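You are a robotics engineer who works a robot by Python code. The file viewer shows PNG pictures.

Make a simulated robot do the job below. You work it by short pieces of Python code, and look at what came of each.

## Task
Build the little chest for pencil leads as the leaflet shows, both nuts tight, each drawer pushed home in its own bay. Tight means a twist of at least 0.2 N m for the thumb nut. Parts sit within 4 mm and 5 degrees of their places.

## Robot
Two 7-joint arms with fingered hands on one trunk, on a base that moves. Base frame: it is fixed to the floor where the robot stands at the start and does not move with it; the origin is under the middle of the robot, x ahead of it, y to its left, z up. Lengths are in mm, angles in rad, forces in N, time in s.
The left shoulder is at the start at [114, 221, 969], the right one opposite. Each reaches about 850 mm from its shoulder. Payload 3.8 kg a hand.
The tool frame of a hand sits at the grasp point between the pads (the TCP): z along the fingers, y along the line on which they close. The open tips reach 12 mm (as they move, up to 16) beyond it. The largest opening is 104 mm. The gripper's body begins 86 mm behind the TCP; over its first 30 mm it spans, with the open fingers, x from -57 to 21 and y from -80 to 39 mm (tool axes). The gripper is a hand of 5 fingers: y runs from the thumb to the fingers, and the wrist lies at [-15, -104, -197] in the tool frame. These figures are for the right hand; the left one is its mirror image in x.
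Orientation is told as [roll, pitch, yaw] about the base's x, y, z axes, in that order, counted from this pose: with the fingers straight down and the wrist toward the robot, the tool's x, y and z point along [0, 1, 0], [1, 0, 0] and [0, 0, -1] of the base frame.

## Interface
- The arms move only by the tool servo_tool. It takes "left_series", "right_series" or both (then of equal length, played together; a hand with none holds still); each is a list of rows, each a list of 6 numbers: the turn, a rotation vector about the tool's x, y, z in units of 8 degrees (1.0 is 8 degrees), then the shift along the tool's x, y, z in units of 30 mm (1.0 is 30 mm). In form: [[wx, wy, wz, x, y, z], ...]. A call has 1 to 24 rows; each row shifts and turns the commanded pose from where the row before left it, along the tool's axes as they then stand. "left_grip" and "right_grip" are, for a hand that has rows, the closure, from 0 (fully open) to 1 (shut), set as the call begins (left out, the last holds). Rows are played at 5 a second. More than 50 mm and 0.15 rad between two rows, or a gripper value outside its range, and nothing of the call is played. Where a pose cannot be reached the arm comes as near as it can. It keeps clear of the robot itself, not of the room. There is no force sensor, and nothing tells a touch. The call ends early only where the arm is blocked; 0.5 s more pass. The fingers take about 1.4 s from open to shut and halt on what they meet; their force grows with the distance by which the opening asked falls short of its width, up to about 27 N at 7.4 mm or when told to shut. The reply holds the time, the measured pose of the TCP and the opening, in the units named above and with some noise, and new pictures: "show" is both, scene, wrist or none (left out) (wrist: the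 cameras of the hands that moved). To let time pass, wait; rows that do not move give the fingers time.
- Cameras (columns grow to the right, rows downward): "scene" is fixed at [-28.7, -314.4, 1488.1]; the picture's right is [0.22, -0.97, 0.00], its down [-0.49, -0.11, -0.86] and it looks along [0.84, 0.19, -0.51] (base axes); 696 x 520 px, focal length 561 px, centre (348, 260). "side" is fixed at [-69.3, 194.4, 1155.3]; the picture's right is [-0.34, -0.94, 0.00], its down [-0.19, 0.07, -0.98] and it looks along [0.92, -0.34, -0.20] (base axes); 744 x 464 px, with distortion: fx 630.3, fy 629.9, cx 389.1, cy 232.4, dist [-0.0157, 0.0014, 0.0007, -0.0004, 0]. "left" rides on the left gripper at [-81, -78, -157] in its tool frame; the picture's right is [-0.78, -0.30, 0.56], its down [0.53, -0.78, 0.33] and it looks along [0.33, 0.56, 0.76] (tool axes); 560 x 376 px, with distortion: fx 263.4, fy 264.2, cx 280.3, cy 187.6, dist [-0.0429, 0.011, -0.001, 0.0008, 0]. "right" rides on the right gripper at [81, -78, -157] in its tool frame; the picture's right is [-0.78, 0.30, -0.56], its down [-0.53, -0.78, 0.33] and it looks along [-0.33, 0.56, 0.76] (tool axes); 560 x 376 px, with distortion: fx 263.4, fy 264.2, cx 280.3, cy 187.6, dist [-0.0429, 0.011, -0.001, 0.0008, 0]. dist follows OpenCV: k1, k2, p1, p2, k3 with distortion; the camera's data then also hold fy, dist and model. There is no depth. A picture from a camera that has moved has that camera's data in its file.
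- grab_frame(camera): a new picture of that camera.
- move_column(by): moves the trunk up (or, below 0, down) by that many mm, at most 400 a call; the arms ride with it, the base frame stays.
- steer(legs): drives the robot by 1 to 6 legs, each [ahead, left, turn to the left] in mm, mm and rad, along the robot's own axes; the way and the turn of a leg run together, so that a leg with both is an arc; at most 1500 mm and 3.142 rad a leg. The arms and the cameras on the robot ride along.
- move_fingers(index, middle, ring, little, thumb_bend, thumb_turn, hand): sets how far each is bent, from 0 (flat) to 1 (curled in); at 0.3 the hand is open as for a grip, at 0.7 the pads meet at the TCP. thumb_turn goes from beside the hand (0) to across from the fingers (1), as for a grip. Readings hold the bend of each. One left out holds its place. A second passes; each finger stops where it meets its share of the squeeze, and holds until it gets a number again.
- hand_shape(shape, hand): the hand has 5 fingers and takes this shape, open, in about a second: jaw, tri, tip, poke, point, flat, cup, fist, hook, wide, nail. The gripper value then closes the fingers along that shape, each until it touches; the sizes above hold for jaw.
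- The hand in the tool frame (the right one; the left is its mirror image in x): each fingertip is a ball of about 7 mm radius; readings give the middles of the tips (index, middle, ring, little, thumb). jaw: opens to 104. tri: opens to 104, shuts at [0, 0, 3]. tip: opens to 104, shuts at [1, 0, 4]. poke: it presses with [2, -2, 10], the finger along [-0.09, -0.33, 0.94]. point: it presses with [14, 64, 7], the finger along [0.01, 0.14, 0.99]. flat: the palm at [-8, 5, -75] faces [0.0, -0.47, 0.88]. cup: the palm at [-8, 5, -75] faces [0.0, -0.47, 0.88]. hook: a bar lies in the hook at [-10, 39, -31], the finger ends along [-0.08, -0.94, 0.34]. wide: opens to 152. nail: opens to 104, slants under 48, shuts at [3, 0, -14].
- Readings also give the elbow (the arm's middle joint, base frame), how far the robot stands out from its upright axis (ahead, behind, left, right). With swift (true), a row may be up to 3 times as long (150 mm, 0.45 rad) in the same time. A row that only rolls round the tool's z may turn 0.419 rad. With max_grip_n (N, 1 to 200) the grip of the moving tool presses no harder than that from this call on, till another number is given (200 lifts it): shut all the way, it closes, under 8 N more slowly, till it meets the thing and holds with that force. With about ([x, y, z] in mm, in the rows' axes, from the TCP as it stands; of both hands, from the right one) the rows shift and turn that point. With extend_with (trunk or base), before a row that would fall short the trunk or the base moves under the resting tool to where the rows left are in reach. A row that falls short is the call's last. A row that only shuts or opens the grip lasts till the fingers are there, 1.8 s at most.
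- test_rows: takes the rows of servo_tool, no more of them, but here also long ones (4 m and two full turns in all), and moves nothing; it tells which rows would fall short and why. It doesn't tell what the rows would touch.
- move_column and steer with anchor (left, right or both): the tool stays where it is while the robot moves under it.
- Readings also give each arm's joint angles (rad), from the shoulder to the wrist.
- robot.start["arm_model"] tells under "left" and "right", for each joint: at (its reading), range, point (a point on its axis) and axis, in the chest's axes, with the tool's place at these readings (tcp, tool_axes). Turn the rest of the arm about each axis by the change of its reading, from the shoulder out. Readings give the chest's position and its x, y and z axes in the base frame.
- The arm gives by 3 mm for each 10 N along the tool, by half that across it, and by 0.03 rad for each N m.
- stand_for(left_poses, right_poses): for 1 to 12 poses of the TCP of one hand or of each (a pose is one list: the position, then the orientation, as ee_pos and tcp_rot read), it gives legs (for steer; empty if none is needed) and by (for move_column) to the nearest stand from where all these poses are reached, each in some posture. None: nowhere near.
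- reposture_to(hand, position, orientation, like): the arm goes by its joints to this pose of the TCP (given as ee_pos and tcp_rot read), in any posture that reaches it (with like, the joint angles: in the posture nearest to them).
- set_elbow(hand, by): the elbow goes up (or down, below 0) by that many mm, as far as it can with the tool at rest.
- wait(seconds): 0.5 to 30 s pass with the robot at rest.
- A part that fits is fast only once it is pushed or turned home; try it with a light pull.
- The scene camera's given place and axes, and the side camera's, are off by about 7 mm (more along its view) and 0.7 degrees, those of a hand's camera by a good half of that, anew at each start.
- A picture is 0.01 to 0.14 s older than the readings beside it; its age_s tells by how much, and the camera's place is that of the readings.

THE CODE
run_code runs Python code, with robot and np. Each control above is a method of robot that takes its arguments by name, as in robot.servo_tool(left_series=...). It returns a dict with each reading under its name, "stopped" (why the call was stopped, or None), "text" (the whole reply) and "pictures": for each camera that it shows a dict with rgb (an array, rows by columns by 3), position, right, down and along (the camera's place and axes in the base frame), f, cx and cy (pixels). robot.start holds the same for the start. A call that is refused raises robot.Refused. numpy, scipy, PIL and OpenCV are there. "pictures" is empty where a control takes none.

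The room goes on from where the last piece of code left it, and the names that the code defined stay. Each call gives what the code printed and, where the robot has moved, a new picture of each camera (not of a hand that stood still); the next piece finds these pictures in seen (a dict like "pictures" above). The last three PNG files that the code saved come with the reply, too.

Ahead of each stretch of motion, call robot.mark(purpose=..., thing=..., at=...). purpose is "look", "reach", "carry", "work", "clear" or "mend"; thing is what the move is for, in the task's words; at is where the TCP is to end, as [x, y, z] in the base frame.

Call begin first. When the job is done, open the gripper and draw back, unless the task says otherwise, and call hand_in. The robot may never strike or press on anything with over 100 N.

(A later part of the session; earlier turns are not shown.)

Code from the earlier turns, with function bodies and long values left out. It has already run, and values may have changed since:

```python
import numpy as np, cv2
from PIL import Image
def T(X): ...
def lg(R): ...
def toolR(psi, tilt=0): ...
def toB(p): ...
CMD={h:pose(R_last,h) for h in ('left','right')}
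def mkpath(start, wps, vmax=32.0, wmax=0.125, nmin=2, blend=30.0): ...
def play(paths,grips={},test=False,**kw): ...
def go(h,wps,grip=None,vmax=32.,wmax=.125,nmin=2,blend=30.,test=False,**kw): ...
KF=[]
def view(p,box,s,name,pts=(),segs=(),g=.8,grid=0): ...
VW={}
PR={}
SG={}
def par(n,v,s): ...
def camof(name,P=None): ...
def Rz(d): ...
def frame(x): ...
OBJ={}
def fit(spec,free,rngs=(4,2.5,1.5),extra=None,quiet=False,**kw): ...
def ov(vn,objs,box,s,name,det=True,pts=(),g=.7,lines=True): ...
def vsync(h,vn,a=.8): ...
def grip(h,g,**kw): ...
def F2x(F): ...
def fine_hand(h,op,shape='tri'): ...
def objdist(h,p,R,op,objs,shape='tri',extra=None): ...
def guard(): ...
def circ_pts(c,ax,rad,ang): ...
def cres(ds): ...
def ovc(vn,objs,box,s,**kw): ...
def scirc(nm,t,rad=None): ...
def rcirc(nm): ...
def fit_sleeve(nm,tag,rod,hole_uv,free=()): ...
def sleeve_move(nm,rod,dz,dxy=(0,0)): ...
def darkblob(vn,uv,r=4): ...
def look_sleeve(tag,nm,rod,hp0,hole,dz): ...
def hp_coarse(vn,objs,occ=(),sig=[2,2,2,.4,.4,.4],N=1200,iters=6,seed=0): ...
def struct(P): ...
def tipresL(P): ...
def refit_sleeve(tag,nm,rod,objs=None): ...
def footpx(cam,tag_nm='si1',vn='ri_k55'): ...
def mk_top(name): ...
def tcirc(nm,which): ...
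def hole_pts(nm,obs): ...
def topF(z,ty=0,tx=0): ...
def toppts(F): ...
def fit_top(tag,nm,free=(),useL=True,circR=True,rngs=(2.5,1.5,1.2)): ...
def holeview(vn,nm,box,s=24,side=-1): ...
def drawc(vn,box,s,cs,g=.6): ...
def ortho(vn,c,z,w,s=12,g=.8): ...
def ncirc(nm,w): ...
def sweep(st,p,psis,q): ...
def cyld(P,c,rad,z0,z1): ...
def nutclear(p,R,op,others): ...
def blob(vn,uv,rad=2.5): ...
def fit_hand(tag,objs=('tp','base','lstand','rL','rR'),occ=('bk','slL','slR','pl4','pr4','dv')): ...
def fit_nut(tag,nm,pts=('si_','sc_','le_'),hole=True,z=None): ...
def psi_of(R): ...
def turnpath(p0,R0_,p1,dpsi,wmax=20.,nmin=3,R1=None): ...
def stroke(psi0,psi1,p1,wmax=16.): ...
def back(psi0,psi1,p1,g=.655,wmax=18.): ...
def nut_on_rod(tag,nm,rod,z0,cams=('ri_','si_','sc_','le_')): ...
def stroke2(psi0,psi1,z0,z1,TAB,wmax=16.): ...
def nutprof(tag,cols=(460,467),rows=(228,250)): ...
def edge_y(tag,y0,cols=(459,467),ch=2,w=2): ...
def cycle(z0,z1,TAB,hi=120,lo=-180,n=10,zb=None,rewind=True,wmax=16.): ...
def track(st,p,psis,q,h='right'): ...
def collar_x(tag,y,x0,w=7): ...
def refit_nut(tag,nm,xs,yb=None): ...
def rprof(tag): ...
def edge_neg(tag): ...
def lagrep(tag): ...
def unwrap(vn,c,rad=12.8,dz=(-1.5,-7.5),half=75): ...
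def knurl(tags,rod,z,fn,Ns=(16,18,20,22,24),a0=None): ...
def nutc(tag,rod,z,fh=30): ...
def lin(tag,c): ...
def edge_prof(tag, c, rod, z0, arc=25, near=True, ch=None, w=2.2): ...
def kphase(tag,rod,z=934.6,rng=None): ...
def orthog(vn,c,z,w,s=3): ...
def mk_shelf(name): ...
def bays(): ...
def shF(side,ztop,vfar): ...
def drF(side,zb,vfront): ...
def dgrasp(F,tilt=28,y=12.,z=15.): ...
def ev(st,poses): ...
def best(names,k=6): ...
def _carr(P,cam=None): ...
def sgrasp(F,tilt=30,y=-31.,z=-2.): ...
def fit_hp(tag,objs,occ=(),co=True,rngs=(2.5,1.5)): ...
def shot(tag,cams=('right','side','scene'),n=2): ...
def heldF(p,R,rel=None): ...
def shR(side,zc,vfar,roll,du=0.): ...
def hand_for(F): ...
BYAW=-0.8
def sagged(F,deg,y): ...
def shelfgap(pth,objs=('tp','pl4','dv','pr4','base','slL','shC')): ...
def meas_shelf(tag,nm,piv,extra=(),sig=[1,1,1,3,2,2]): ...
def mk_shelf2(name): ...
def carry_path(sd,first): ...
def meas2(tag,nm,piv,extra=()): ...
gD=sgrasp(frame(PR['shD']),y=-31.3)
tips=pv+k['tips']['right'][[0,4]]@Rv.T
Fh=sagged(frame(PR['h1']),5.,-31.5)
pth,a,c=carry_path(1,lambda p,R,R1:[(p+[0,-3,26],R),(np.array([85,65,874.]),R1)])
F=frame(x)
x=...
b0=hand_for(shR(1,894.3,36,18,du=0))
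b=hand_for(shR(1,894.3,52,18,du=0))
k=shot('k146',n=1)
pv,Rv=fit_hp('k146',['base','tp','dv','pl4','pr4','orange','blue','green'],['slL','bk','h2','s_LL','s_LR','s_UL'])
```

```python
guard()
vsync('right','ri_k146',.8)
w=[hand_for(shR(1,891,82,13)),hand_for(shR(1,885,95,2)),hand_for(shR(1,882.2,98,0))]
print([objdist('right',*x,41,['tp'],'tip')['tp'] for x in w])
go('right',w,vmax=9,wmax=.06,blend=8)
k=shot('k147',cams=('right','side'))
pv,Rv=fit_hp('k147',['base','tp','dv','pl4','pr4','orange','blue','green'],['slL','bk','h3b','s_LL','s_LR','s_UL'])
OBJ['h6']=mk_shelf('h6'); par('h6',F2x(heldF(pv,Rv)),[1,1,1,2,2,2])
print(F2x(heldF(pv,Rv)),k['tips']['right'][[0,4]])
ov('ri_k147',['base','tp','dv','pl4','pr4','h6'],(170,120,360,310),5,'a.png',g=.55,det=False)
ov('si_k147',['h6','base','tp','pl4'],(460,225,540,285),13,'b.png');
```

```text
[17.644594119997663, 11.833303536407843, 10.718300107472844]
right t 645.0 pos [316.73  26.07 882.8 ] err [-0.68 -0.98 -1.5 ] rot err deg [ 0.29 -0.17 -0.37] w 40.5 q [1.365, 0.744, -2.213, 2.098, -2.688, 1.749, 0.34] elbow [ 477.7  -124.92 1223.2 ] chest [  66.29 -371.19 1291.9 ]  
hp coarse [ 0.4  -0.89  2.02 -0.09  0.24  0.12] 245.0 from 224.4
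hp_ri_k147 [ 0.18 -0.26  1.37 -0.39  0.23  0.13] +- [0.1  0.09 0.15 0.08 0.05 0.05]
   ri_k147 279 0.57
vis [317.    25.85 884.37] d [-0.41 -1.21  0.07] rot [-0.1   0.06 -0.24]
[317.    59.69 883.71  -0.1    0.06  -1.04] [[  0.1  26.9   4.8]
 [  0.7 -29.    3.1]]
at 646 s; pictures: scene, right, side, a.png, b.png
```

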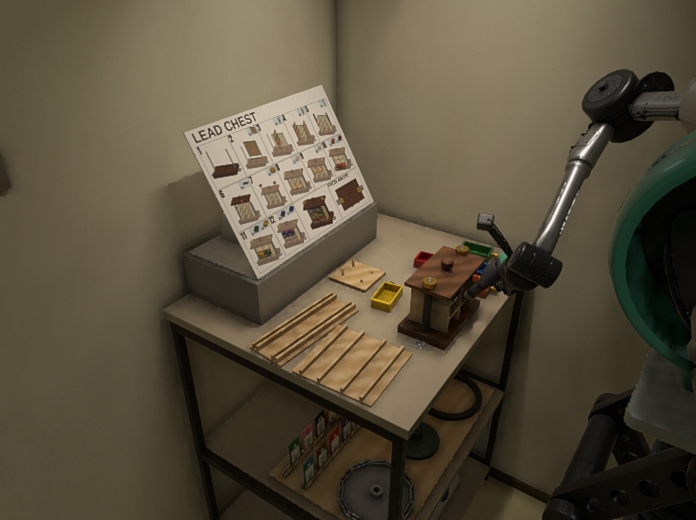

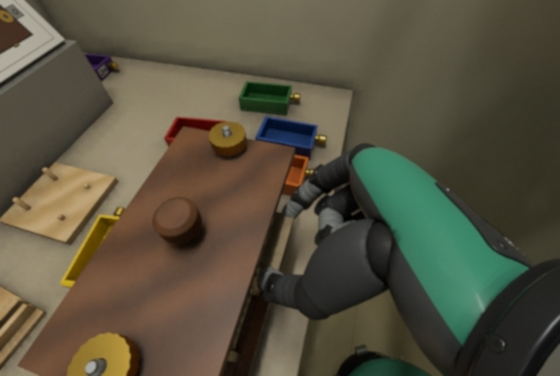

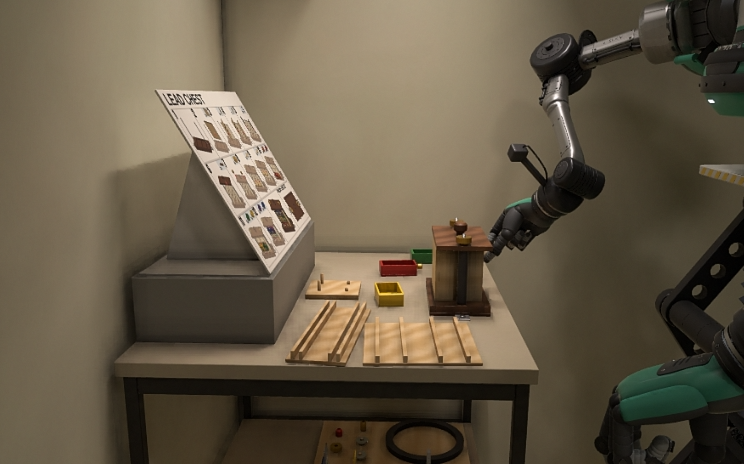

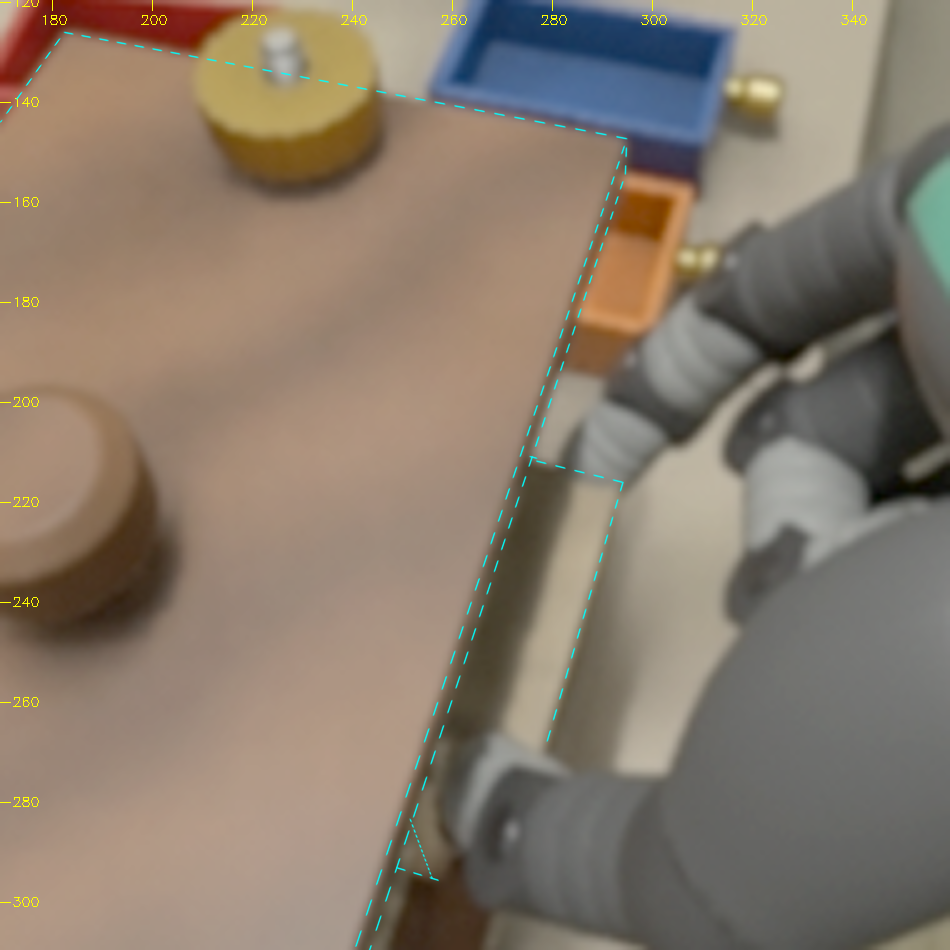

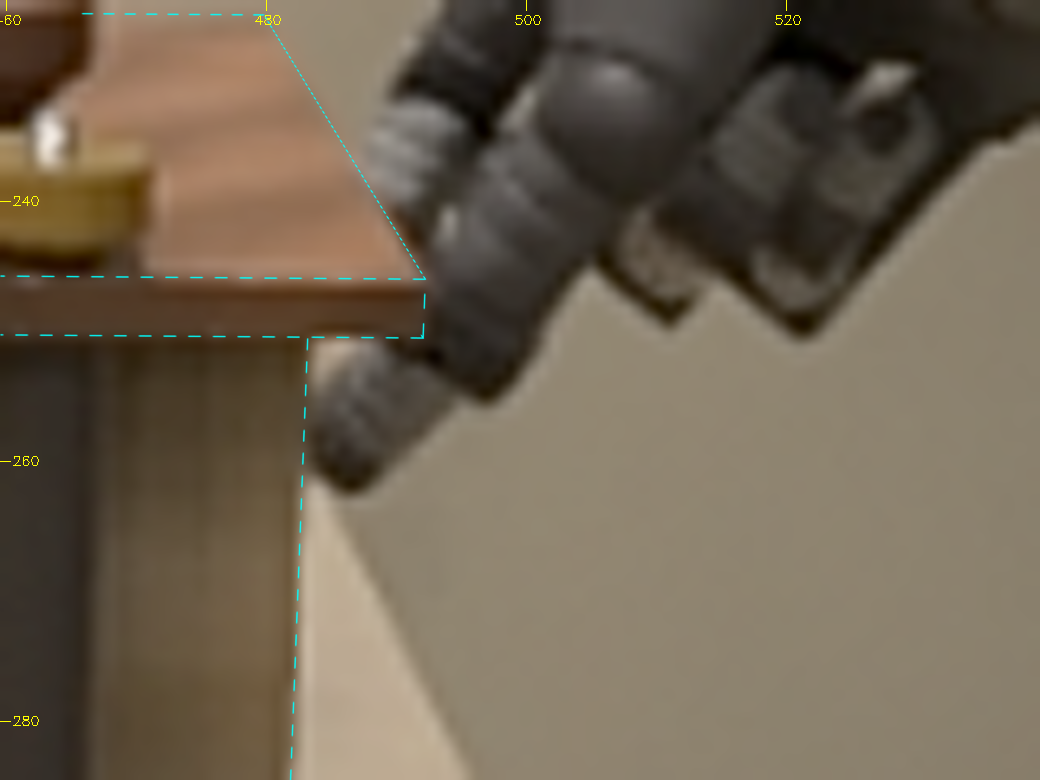

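```python
guard()
vsync('right','ri_k147',.7)
p,R=CMD['right']; Rp=Rz(BYAW)@toolR(0,40)
robot.mark(purpose='work',thing='second upper shelf (push it home)',at=toB([317.2,34,885]))
grip('right',.5)
go('right',[(np.array([317.0,11.0,884.9]),Rp)],vmax=10)
k=shot('k148',cams=('right','side'),n=1)
pv,Rv=fit_hp('k148',['base','tp','dv','pl4','pr4','orange','blue','green'],['slL','bk','h6','s_LL','s_LR','s_UL'])
par('h6',[317.2,60,883.1,0,0,-.8],[.5,2,.3,.3,.3,.5])
fit({'ri_k148':(['h6'],['tp','dv','pr4'])},['h6'],rngs=(2,1.5))
print(pv+k['tips']['right'][[0,4]]@Rv.T)
ov('ri_k148',['base','tp','dv','pl4','pr4','h6'],(170,120,360,310),5,'a.png',g=.55);
```

```text
grip 51.5 [  0.6  33.2   4.3  -7.9  -4.3 -48.1  -1.1 -33.6   3.2] 
right t 648.4 pos [317.17  10.33 884.4 ] err [ 0.17 -0.67 -0.5 ] rot err deg [ 0.34 -0.01 -0.19] w 51.5 q [1.339, 0.745, -2.262, 2.142, -2.793, 1.796, 0.421] elbow [ 477.86 -130.2  1217.5 ] chest [  66.33 -371.28 1291.9 ]  
hp coarse [-0.5   0.43  1.63 -0.4   0.12  0.06] 266.9 from 229.6
hp_ri_k148 [-0.4   0.69  1.05 -0.36  0.21  0.1 ] +- [0.07 0.08 0.14 0.06 0.05 0.04]
   ri_k148 409 0.58
vis [316.65  11.03 885.35] d [-0.35  0.03  0.45] rot [-0.02  0.21 -0.09]
h6 [316.72  59.74 883.11   0.01  -0.11  -1.01] +- [0.23 0.13 0.28 0.3  0.28 0.32]
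   ri_k148 29 0.63
[[349.89  13.74 882.32]
 [283.06  12.76 882.31]]
at 649 s; pictures: scene, right, side, a.png
```

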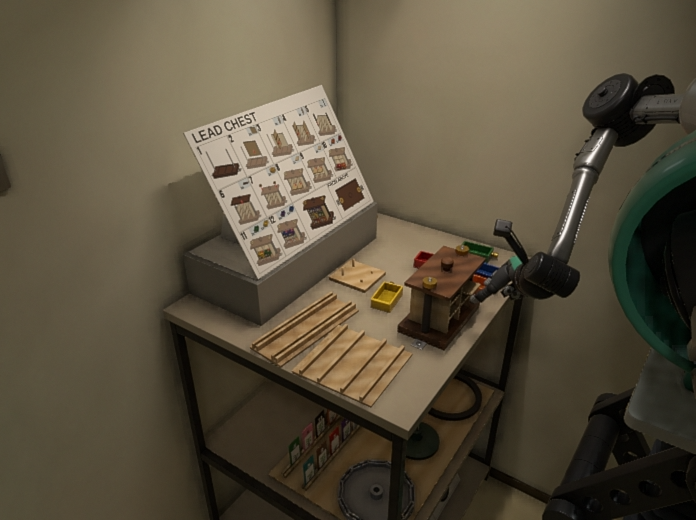

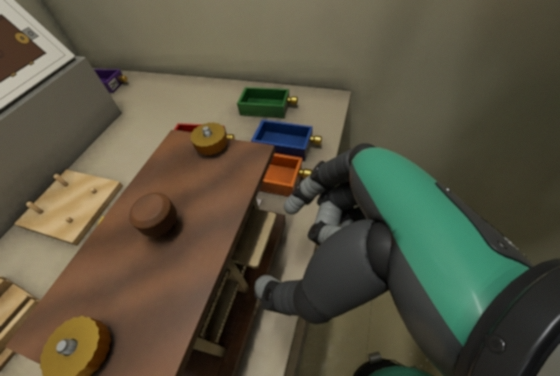

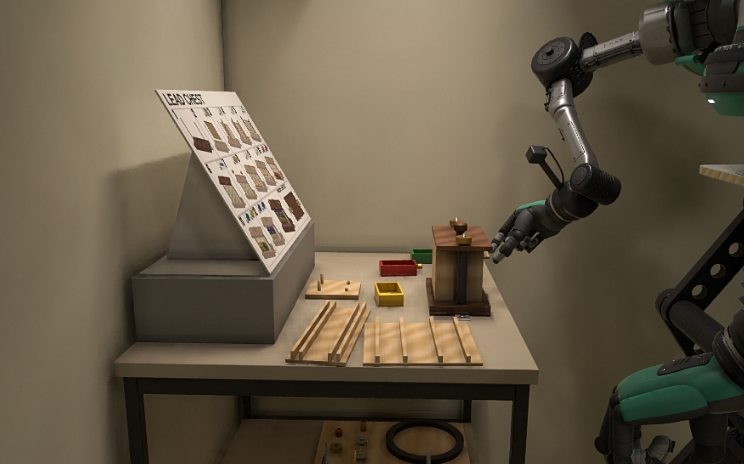

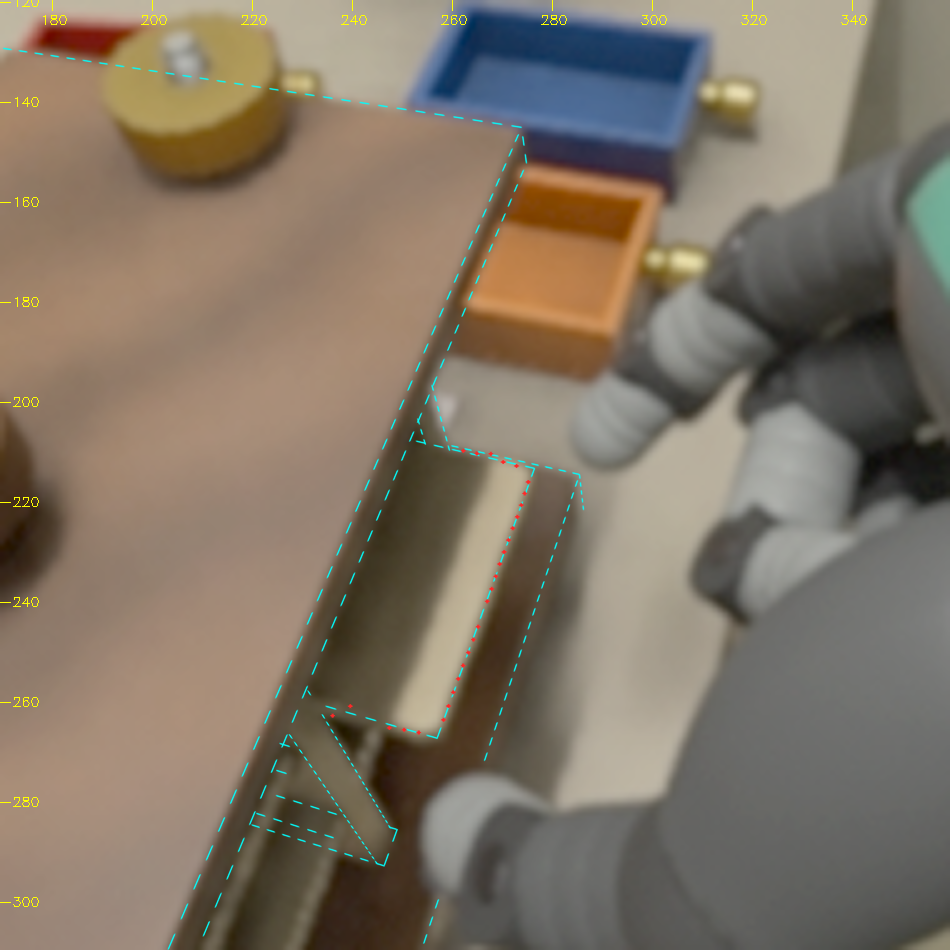

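```python
guard()
vsync('right','ri_k148',.8)
p,R=CMD['right']
pth=[(p,R),(p,R)]+mkpath((p,R),[(np.array([317.6,34.4,p[2]]),R)],vmax=6)
play({'right':pth},{'right':.9})
k=shot('k149',cams=('right','side'),n=2)
pv,Rv=fit_hp('k149',['base','tp','dv','pl4','pr4','orange','blue','green'],['slL','bk','s_LL','s_LR','s_UL'])
print(pv+k['tips']['right'][[0,4]]@Rv.T,k['tips']['right'][[0,4]])
OBJ['s_UR']=mk_shelf('s_UR'); par('s_UR',[317.5,78.5,883.1,0,0,-.8],[.4,1.5,.7,.2,.2,.4])
ov('si_k149',['s_UR','base','tp','pl4'],(460,225,540,285),13,'b.png');
```

```text
right t 651.6 pos [320.01  34.13 883.6 ] err [ 2.41 -0.27 -1.66] rot err deg [ 0.24 -0.23  0.05] w 10.9 q [1.356, 0.737, -2.238, 2.086, -2.766, 1.751, 0.377] elbow [ 479.76 -127.56 1217.5 ] chest [  66.15 -371.67 1291.8 ]  
hp coarse [-1.84 -1.4   2.62 -0.13  0.14  0.15] 235.0 from 208.6
hp_ri_k149 [-1.75 -0.45  1.55 -0.29  0.11  0.08] +- [0.08 0.08 0.14 0.07 0.05 0.05]
   ri_k149 323 0.5
vis [318.13  33.9  885.2 ] d [ 0.53 -0.5  -0.06] rot [0.06 0.06 0.07]
[[329.98  38.12 881.65]
 [305.65  36.09 883.16]] [[  1.1  11.8   5.5]
 [  0.2 -12.5   2.9]]
at 653 s; pictures: scene, right, side, b.png
```

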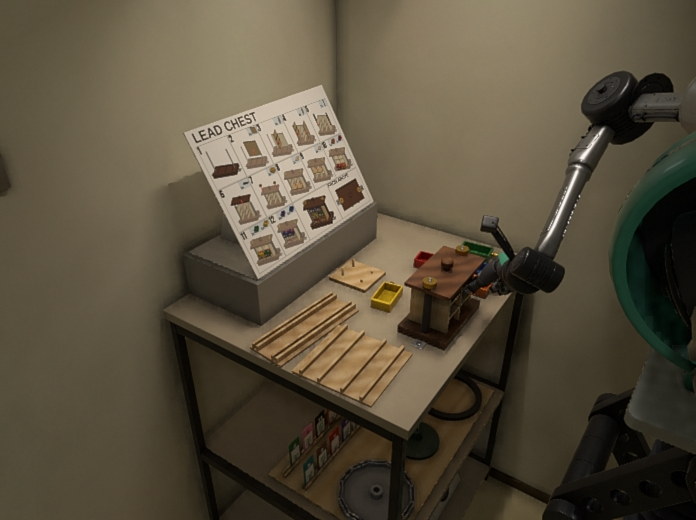

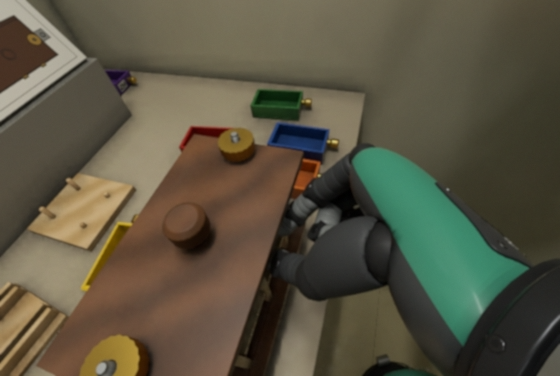

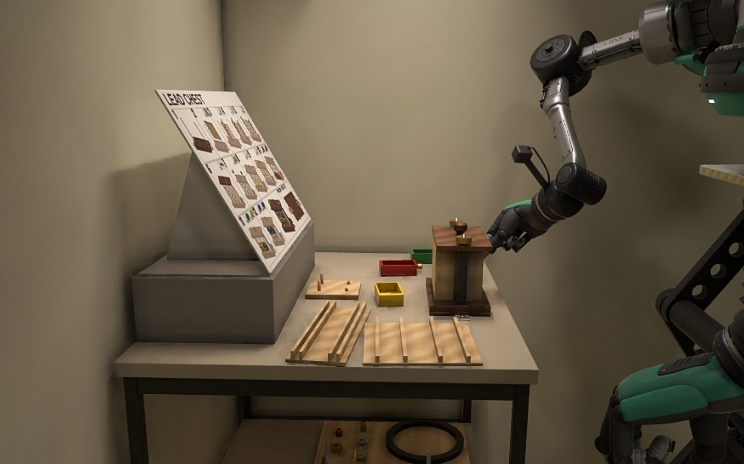

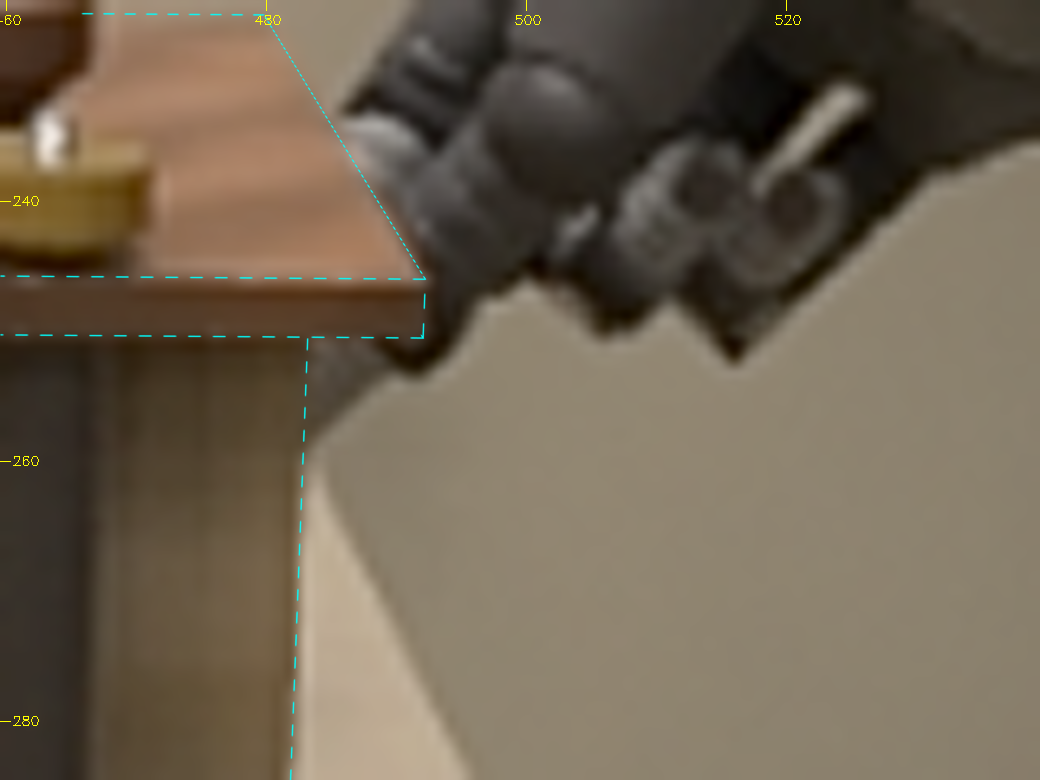

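```python
guard()
print({n:PR[n] for n in ('red','orange','blue','green','yellow','purple')},SG['red'],SG['dr_d'])
a=ov('ri_k146',['red','orange','blue','green'],(120,10,320,170),6,'a.png',det=False)
a=ov('ri_k146',['purple'],(10,0,110,70),8,'b.png',det=False)
a=ov('ri_k136',['yellow','red'],(250,30,390,165),7,'c.png',det=False)
```

```text
{'red': array([470.18, 148.46, 801.62,  -0.02,   0.  ,   6.11]), 'orange': array([431.03,  29.69, 801.88,  -0.01,   0.01,  -0.57]), 'blue': array([491.41,  28.44, 800.57,  -0.01,  -0.  ,  -0.58]), 'green': array([568.25,  81.62, 802.53,   0.01,   0.01,   4.74]), 'yellow': array([323.94, 206.79, 802.1 ,  -0.02,   0.  ,  97.48]), 'purple': array([587.34, 425.82, 800.98,   0.  ,  -0.  ,   1.21])} (array([469.12, 148.11, 801.  ,   0.  ,   0.  ,   6.35]), array([3.  , 3.  , 0.5 , 0.05, 0.05, 2.  ])) (array([45. , 73. , 22.5,  3.2]), array([2., 2., 2., 1.]))
at 653 s; pictures: a.png, b.png, c.png
```

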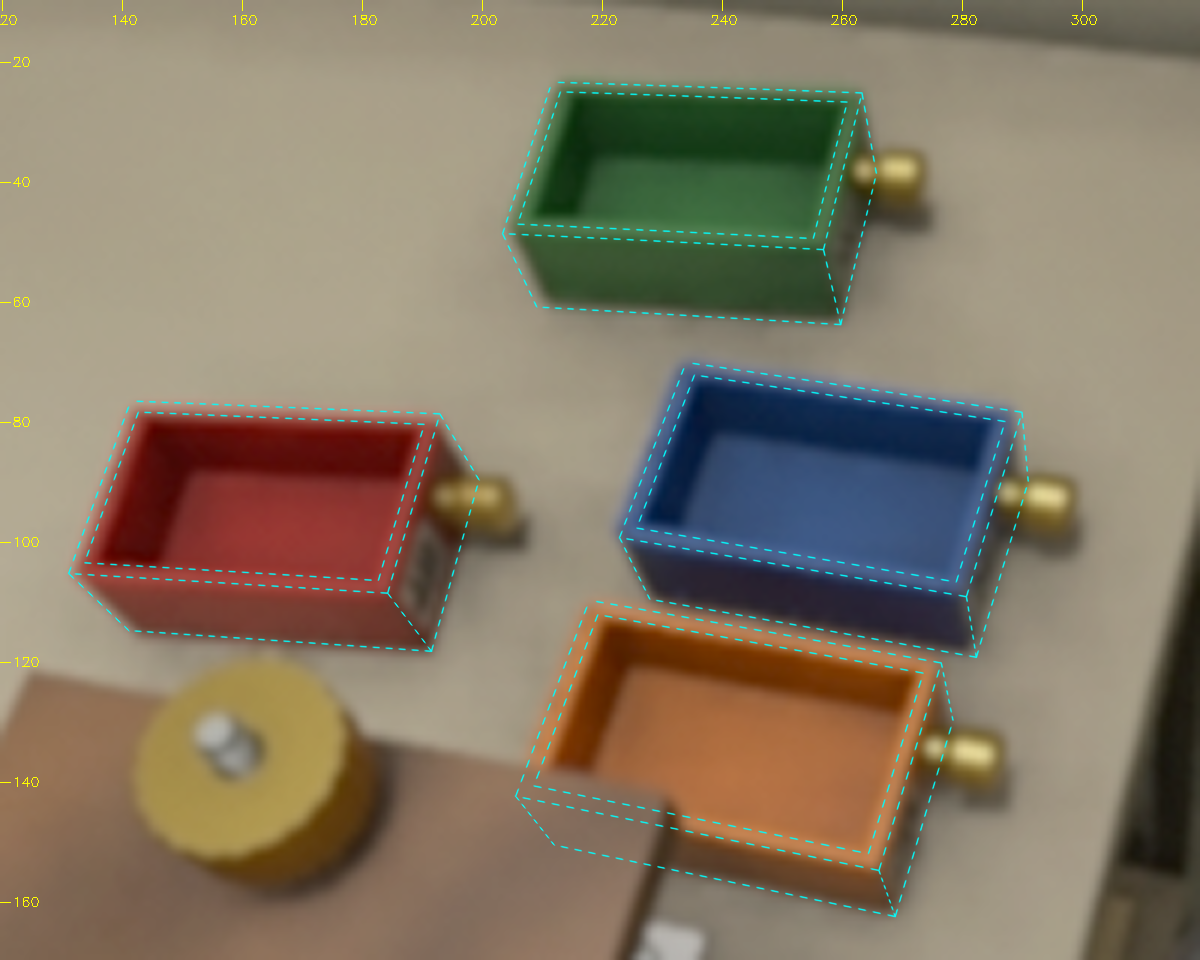

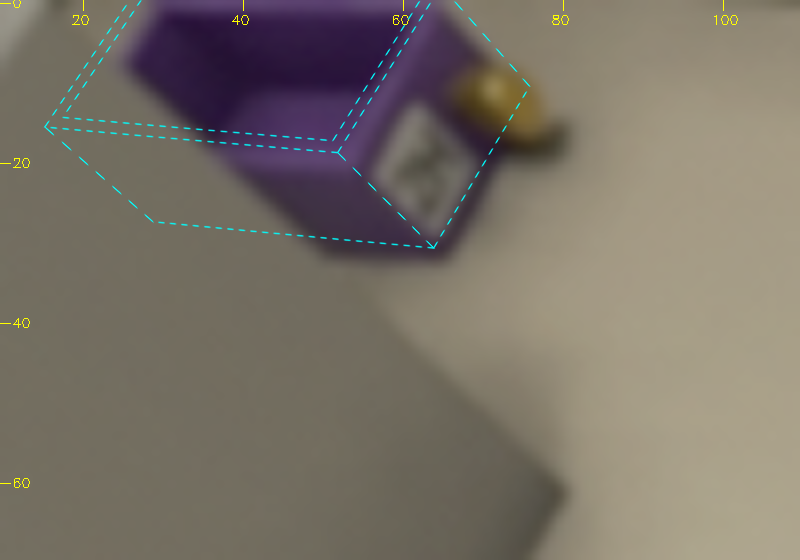

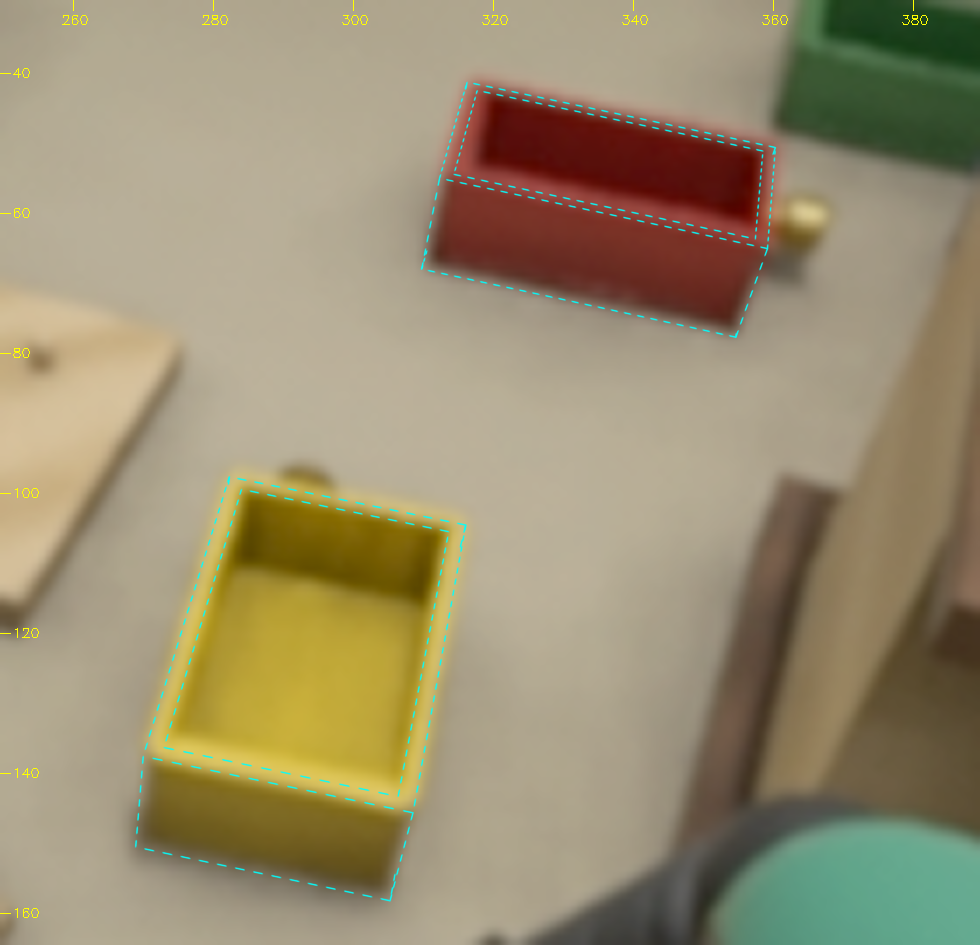

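```python
guard()
DN=['red','orange','blue','green','yellow','purple']
for n in DN:
    x=PR[n].copy(); x[2]=801.5; x[3:5]=0; par(n,x,[3,3,.5,.05,.05,2] if n!='purple' else [6,6,.5,.05,.05,4])
PR['purple'][:2]+=[-3,-3]
par('dr_d',PR['dr_d'],[1,1,1,.5])
vs=['ri_k118','ri_k119','ri_k128','ri_k129','ri_k145','ri_k146','ri_k137','ri_k131','ri_k134','ri_k136','ri_k126']
spec={}
for vn in vs:
    o=['red','orange','blue','green','tp','base']+(['yellow','carr'] if vn in('ri_k134','ri_k136','ri_k126') else [])+(['purple'] if vn in('ri_k118','ri_k145','ri_k146','ri_k131') else [])
    spec[vn]=(o,['pl4','pr4','dv','bk','lstand']+([] if 'yellow' in o else ['yellow']))
spec['si_k146']=(['red','yellow','green'],['tp','pl4','bk','base','lstand']); spec['sc_k118']=(['red','yellow','green','blue','orange'],['tp','pl4','bk','base','lstand'])
fit(spec,DN+['dr_d']+['hp_'+v for v in vs],rngs=(2.5,1.5))
a=ov('ri_k146',['red','orange','blue','green'],(120,10,320,170),6,'a.png',det=False)
a=ov('ri_k145',['purple','lstand'],(0,0,110,80),6,None,det=True); b=ov('ri_k118',['purple','lstand'],(30,0,140,80),6,None,det=True)
Image.fromarray(np.vstack([a,b])).save('b.png')
```

```text
red [470.14 148.67 801.45  -0.02   0.03   6.43] +- [0.2  0.13 0.16 0.05 0.05 0.16]
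orange [430.68  29.62 803.14   0.01  -0.05  -0.66] +- [0.17 0.11 0.23 0.05 0.05 0.14]
blue [490.79  29.2  802.32   0.01  -0.    -0.72] +- [0.26 0.14 0.27 0.05 0.05 0.16]
green [570.88  82.05 801.53  -0.02   0.     4.41] +- [0.32 0.17 0.21 0.05 0.05 0.19]
yellow [322.32 206.51 802.02   0.01  -0.01  97.58] +- [0.3  0.18 0.22 0.05 0.05 0.16]
purple [585.9  423.1  801.33   0.01   0.     5.54] +- [0.69 0.9  0.45 0.05 0.05 0.81]
dr_d [44.14 72.66 22.12  3.62] +- [0.08 0.08 0.07 0.05]
hp_ri_k118 [-0.09  0.63  1.68 -0.13 -0.13 -0.17] +- [0.1  0.15 0.16 0.04 0.04 0.04]
hp_ri_k119 [ 0.92  0.66  1.31 -0.29 -0.   -0.  ] +- [0.1  0.12 0.16 0.05 0.04 0.04]
hp_ri_k128 [ 0.58  0.45  0.5  -0.28 -0.1  -0.02] +- [0.1  0.09 0.14 0.05 0.04 0.04]
hp_ri_k129 [-0.43  0.38  0.76 -0.24 -0.03 -0.05] +- [0.09 0.08 0.13 0.05 0.04 0.04]
hp_ri_k145 [-0.2   0.75  1.55 -0.28  0.02  0.03] +- [0.12 0.09 0.14 0.05 0.04 0.04]
hp_ri_k146 [ 0.55  0.03  0.59 -0.24 -0.07 -0.01] +- [0.11 0.08 0.13 0.04 0.04 0.04]
hp_ri_k137 [ 0.73  0.36  0.34 -0.28  0.05 -0.04] +- [0.12 0.12 0.21 0.07 0.05 0.05]
hp_ri_k131 [-0.31  0.13  0.76 -0.34 -0.06  0.03] +- [0.16 0.1  0.15 0.05 0.05 0.04]
hp_ri_k134 [ 0.64 -0.89  0.88 -0.18  0.09 -0.15] +- [0.19 0.05 0.12 0.05 0.03 0.02]
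hp_ri_k136 [ 1.19 -0.52  1.29 -0.18  0.17 -0.12] +- [0.2  0.06 0.15 0.06 0.03 0.02]
hp_ri_k126 [-0.03 -0.35  1.45 -0.13  0.24 -0.06] +- [0.18 0.05 0.12 0.05 0.04 0.03]
   ri_k118 397 0.66   ri_k119 582 0.45   ri_k128 684 0.54   ri_k129 676 0.59   ri_k145 650 0.55   ri_k146 646 0.54   ri_k137 506 0.48   ri_k131 449 0.42   ri_k134 435 0.62   ri_k136 392 0.52   ri_k126 485 0.58   si_k146 42 0.57   sc_k118 36 1.13
at 653 s; pictures: a.png, b.png
```

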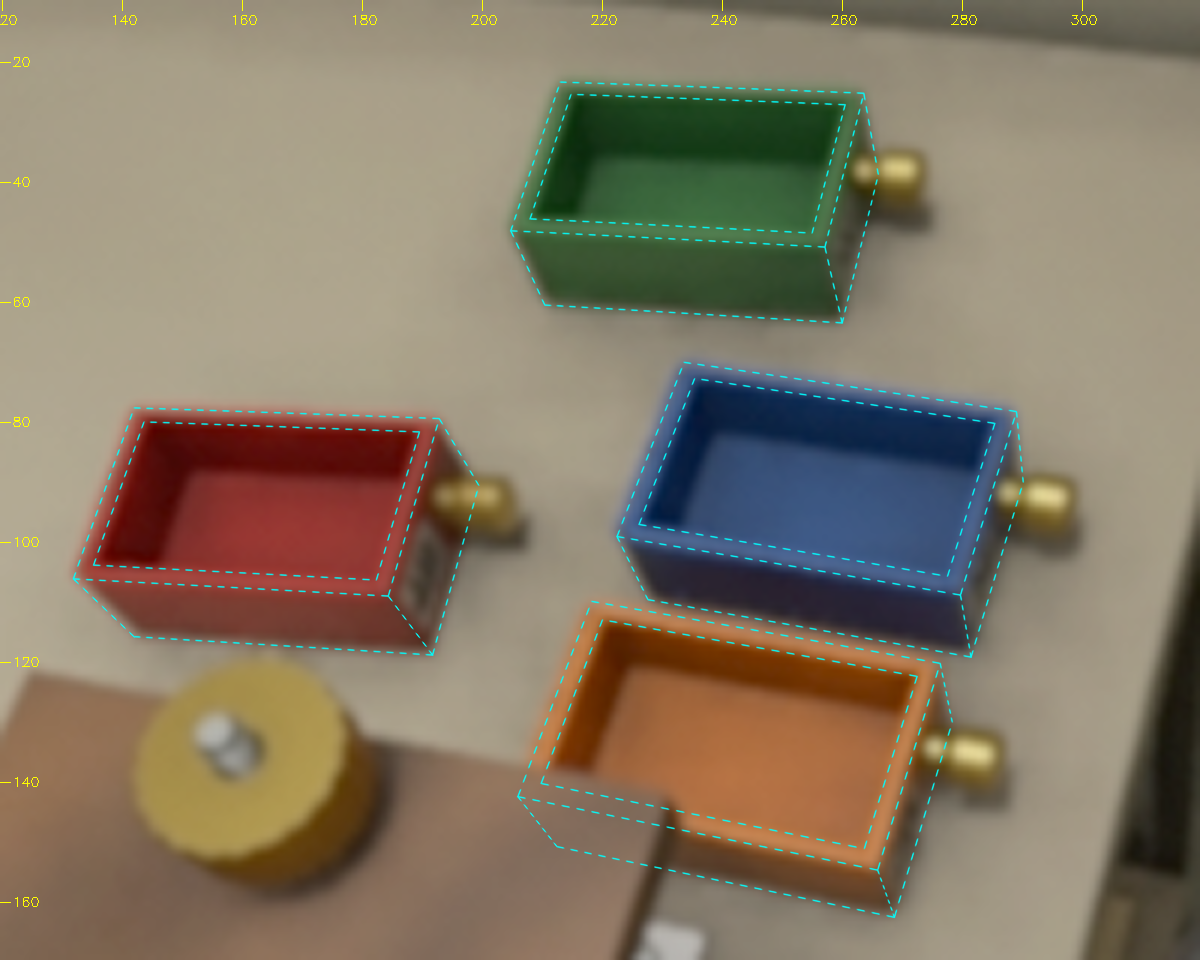

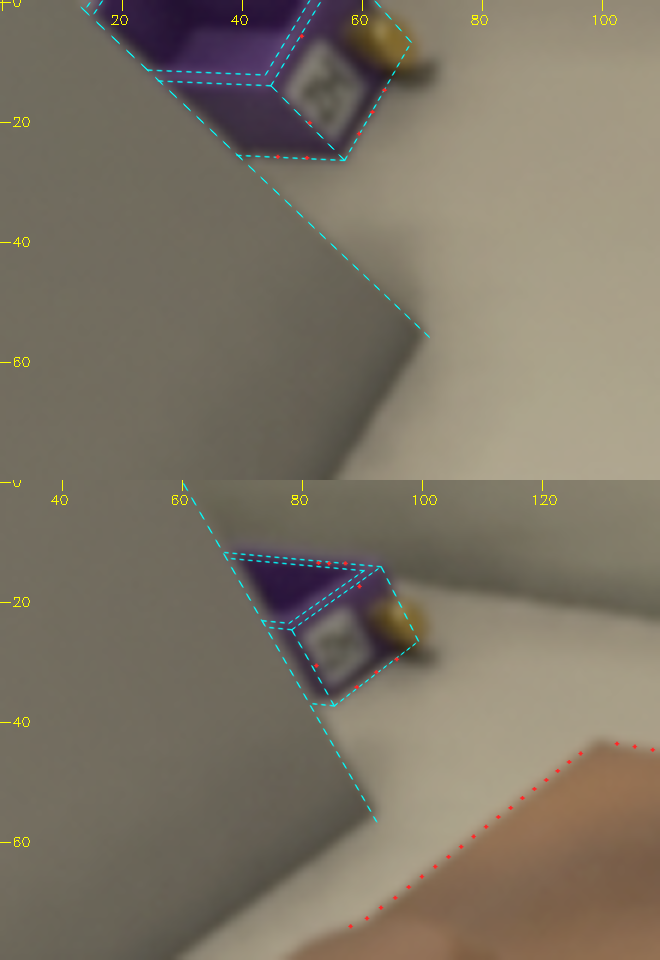

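```python
guard()
ALLO=['tp','pr4','dv','pl4','base','bk']
for n in ('red','orange','green','blue','yellow'):
    for tl in (16,22):
        g=dgrasp(frame(PR[n]),tl,13,14.5)
        print(n,tl,g[0],{k_:round(v,1) for k_,v in objdist('right',*g,52 if n!='orange' else 46,ALLO+[m for m in DN[:5] if m!=n],'tri').items() if v<25})
for zb in (819,851.2,883.1):
    for tl in (16,22,28):
        print(zb,tl,[(vf,{k_:round(v,1) for k_,v in objdist('right',*dgrasp(drF(1,zb+1,vf),tl,13,14.5),44,ALLO,'tri').items() if v<8 and k_!='chest'}) for vf in (6,10,14)])
p,R=CMD['right']
w0=(np.array([335,-8,893.]),Rz(2)@toolR(0,30))
robot.mark(purpose='clear',thing='second upper shelf',at=toB(w0[0]))
go('right',[(p+[3,-22,1],R),w0],vmax=18,blend=12)
k=shot('k150',cams=('right',),n=1)
pv,Rv=fit_hp('k150',['base','tp','dv','pl4','pr4','orange','blue','green'],['slL','bk','s_LL','s_LR','s_UL','s_UR'])
ov('ri_k150',['base','tp','dv','pl4','pr4','s_LL','s_LR','s_UL','s_UR'],(130,170,320,370),5,'a.png',g=.5,det=False);
```

```text
RESTORED vs
red 16 [468.8  160.61 819.4 ] {'tp': 5.1, 'blue': 16.8, 'green': 21.6, 'table': 4.9, 'chest': -8.6}
red 22 [468.84 160.25 819.28] {'tp': 2.2, 'orange': 21.8, 'blue': 10.3, 'green': 21.1, 'table': 3.9, 'chest': -8.6}
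orange 16 [430.8   41.62 821.1 ] {'tp': 11.6, 'base': 17.1, 'blue': -6.9, 'table': 6.6, 'chest': 1.3}
orange 22 [430.8   41.26 820.98] {'tp': 17.9, 'base': 17.0, 'blue': -7.2, 'table': 5.7, 'chest': 8.0}
green 16 [569.96  94.02 819.48] {'blue': 13.8, 'table': 5.0, 'rwall': 24.6}
green 22 [569.99  93.67 819.36] {'blue': 13.8, 'table': 4.0, 'rwall': 24.3}
blue 16 [490.94  41.21 820.28] {'orange': -4.2, 'table': 5.8, 'chest': 22.2}
blue 22 [490.93  40.85 820.16] {'orange': -4.2, 'table': 4.8}
yellow 16 [310.42 204.93 819.99] {'tp': -2.0, 'pr4': 14.9, 'bk': 11.9, 'table': 5.5, 'chest': -20.0}
yellow 22 [310.77 204.97 819.86] {'tp': -3.5, 'pr4': 19.4, 'bk': 16.2, 'table': 4.5, 'chest': -18.1}
819 16 [(6, {'pr4': 7.3}), (10, {'pr4': 3.3}), (14, {'tp': 6.0, 'pr4': -0.7})]
819 22 [(6, {'pr4': 7.5}), (10, {'pr4': 3.5}), (14, {'pr4': -0.5})]
819 28 [(6, {'pr4': 7.8}), (10, {'pr4': 3.8}), (14, {'pr4': -0.2})]
851.2 16 [(6, {'pr4': 7.4}), (10, {'tp': 5.4, 'pr4': 3.4}), (14, {'tp': 1.7, 'pr4': -0.6})]
851.2 22 [(6, {'pr4': 7.6}), (10, {'pr4': 3.6}), (14, {'tp': 6.2, 'pr4': -0.4})]
851.2 28 [(6, {'pr4': 7.9}), (10, {'pr4': 3.9}), (14, {'pr4': -0.1})]
883.1 16 [(6, {'tp': 1.0, 'pr4': 7.5}), (10, {'tp': -2.9, 'pr4': 3.5}), (14, {'tp': -6.3, 'pr4': -0.5})]
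883.1 22 [(6, {'tp': 2.2, 'pr4': 7.7}), (10, {'tp': -1.4, 'pr4': 3.7}), (14, {'tp': -5.3, 'pr4': -0.3})]
883.1 28 [(6, {'tp': 3.3}), (10, {'tp': -0.3, 'pr4': 4.1}), (14, {'tp': -3.7, 'pr4': 0.1})]
right t 654.2 pos [335.7   -8.69 892.6 ] err [ 0.7  -0.69 -0.4 ] rot err deg [ 0.55 -0.44 -0.  ] w 9.8 q [1.459, 0.86, -2.307, 2.244, -2.688, 1.721, 0.248] elbow [ 502.97 -144.83 1239.9 ] chest [  66.09 -370.09 1290.7 ]  
hp coarse [ 0.1   0.58  1.22 -0.3   0.03  0.  ] 284.6 from 265.9
hp_ri_k150 [-0.05  0.71  0.95 -0.27 -0.09 -0.02] +- [0.09 0.07 0.14 0.06 0.04 0.04]
   ri_k150 462 0.51
vis [335.67  -7.86 893.45] d [0.67 0.14 0.45] rot [ 0.34 -0.56 -0.11]
at 655 s; pictures: scene, right, side, a.png
```

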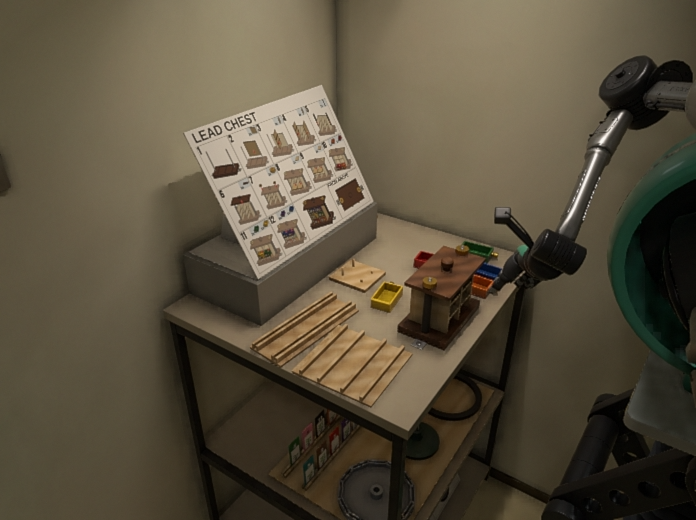

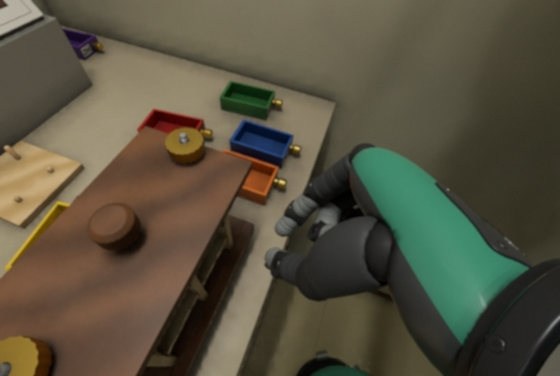

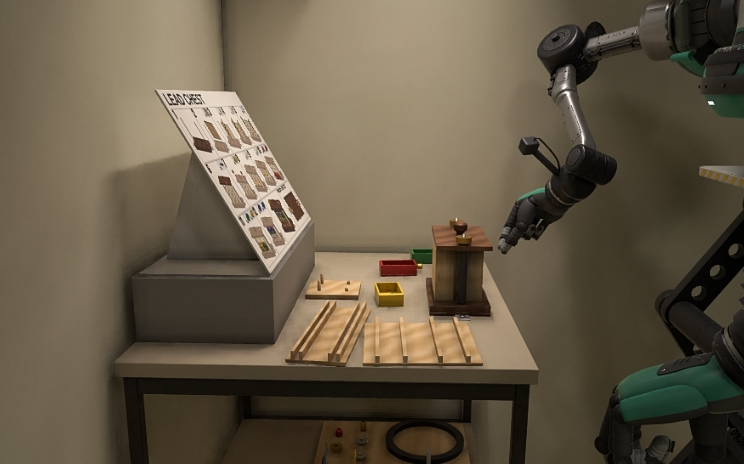

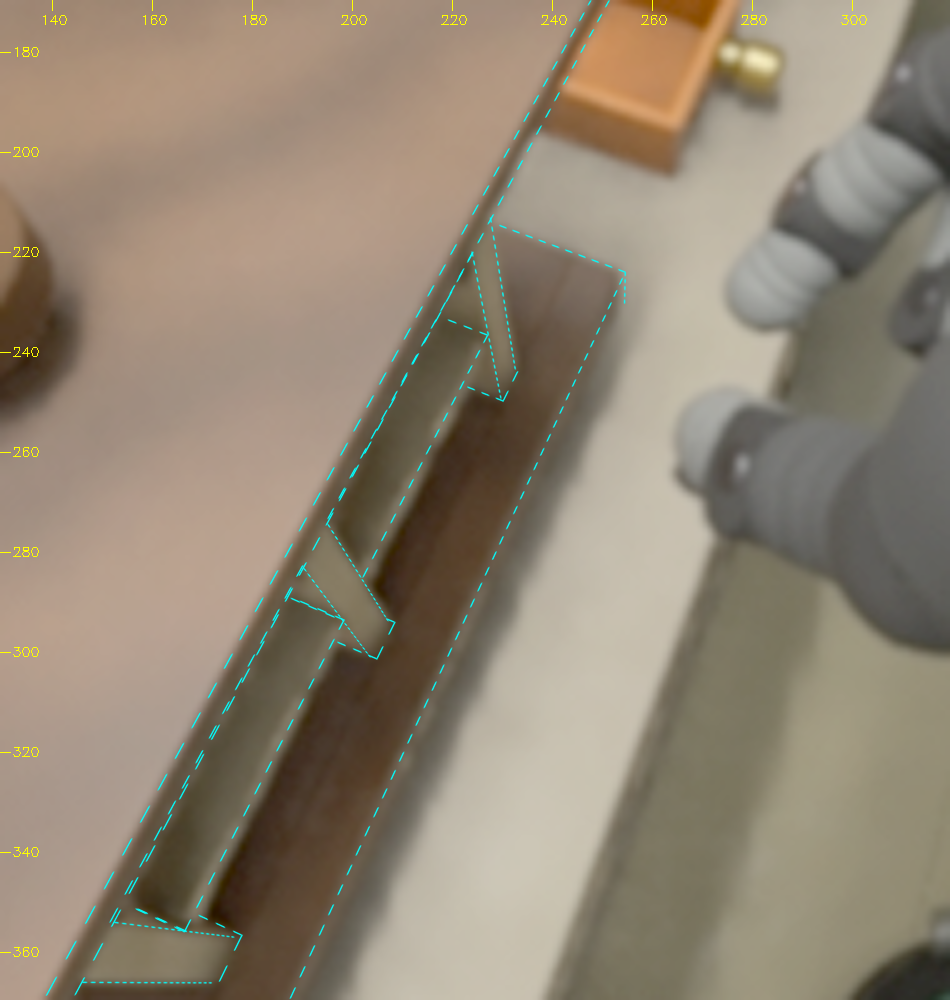

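```python
guard()
L_=[]
for i,kf in enumerate(KF):
    if 'side' in kf and 'pose' in kf and ('si_'+kf['name']) in VW:
        p,R=kf['pose']['right']; L_.append((kf['name'],p.round(0).tolist(),round(psi_of(R)),round(float(np.degrees(np.arccos(-R[2,2])))),kf['r'].get('right_shape'),kf['r']['right_gripper_width']))
for x in L_:
    if 55<x[2]<125: print(x)
```

```text
('k48', [365.0, 80.0, 1028.0], 78, 1, 'tri', 7.2)
('k49', [366.0, 77.0, 1030.0], 78, 1, 'tri', 7.3)
('k50', [366.0, 77.0, 1029.0], 78, 1, 'tri', 7.3)
('k51', [366.0, 77.0, 1026.0], 78, 1, 'tri', 6.7)
('k54', [222.0, 77.0, 1043.0], 102, 1, 'tri', 7.3)
('k55', [222.0, 80.0, 1038.0], 102, 4, 'tri', 7.4)
('k56', [220.0, 76.0, 1032.0], 102, 4, 'tri', 7.4)
('k69', [217.0, 80.0, 968.0], 120, 0, 'tri', 17.8)
('k70', [223.0, 79.0, 955.0], 120, 1, 'tri', 19.1)
('k71', [222.0, 80.0, 950.0], 120, 1, 'tri', 19.0)
('k72', [220.0, 79.0, 949.0], 60, 1, 'tri', 17.7)
('k76', [222.0, 80.0, 946.0], 120, 1, 'tri', 34.1)
('k78', [222.0, 78.0, 937.0], 120, 1, 'tri', 36.3)
('k79', [222.0, 80.0, 936.0], 120, 1, 'tri', 37.4)
('k80', [222.0, 79.0, 936.0], 120, 1, 'tri', 35.7)
('k81', [222.0, 79.0, 936.0], 120, 1, 'tri', 36.9)
('k82', [222.0, 77.0, 936.0], 120, 1, 'tri', 34.9)
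('k83', [221.0, 78.0, 936.0], 61, 1, 'tri', 14.4)
('k89', [363.0, 79.0, 966.0], 95, 0, 'tri', 18.3)
('k90', [363.0, 81.0, 953.0], 96, 2, 'tri', 17.5)
('k91', [362.0, 77.0, 948.0], 96, 2, 'tri', 18.1)
('k94', [362.0, 77.0, 937.0], 92, 1, 'tri', 36.2)
('k95', [361.0, 77.0, 936.0], 92, 1, 'tri', 37.3)
('k96', [363.0, 76.0, 937.0], 92, 1, 'tri', 34.6)
('k97', [364.0, 77.0, 936.0], 92, 1, 'tri', 37.2)
('k98', [363.0, 77.0, 937.0], 92, 1, 'tri', 37.8)
at 655 s; pictures: none, as the robot has not moved
```

```python
guard()
kf=[x for x in KF if x['name']=='k94'][-1]; p,R=kf['pose']['right']; cam=camof('si_k94')
s=fine_hand('right',36,'tri'); P=np.c_[p+s[:,:3]@R.T,s[:,3]]
segs=[]
for y in range(-160,61,20): segs.append((p+R@[-15,y,20],p+R@[-15,y,-240],(255,255,0) if y==0 else (90,160,255)))
for z in range(-240,21,20): segs.append((p+R@[-15,-160,z],p+R@[-15,60,z],(255,255,0) if z%100==0 else (90,160,255)))
a=view(cam,(410,80,570,250),6,None,pts=P[[-5,-4,-21]],segs=segs,g=.6)
Image.fromarray(a).save('a.png'); print(s[[-5,-4,-21]])
view(cam,(420,170,490,245),14,'b.png',pts=P[[0,5,11,17,18,23,29,35]],g=.6);
```

```text
[[ -15.  -66. -146.   44.]
 [ -15. -104. -197.   45.]
 [   2.  -27.  -85.   21.]]
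at 655 s; pictures: a.png, b.png
```

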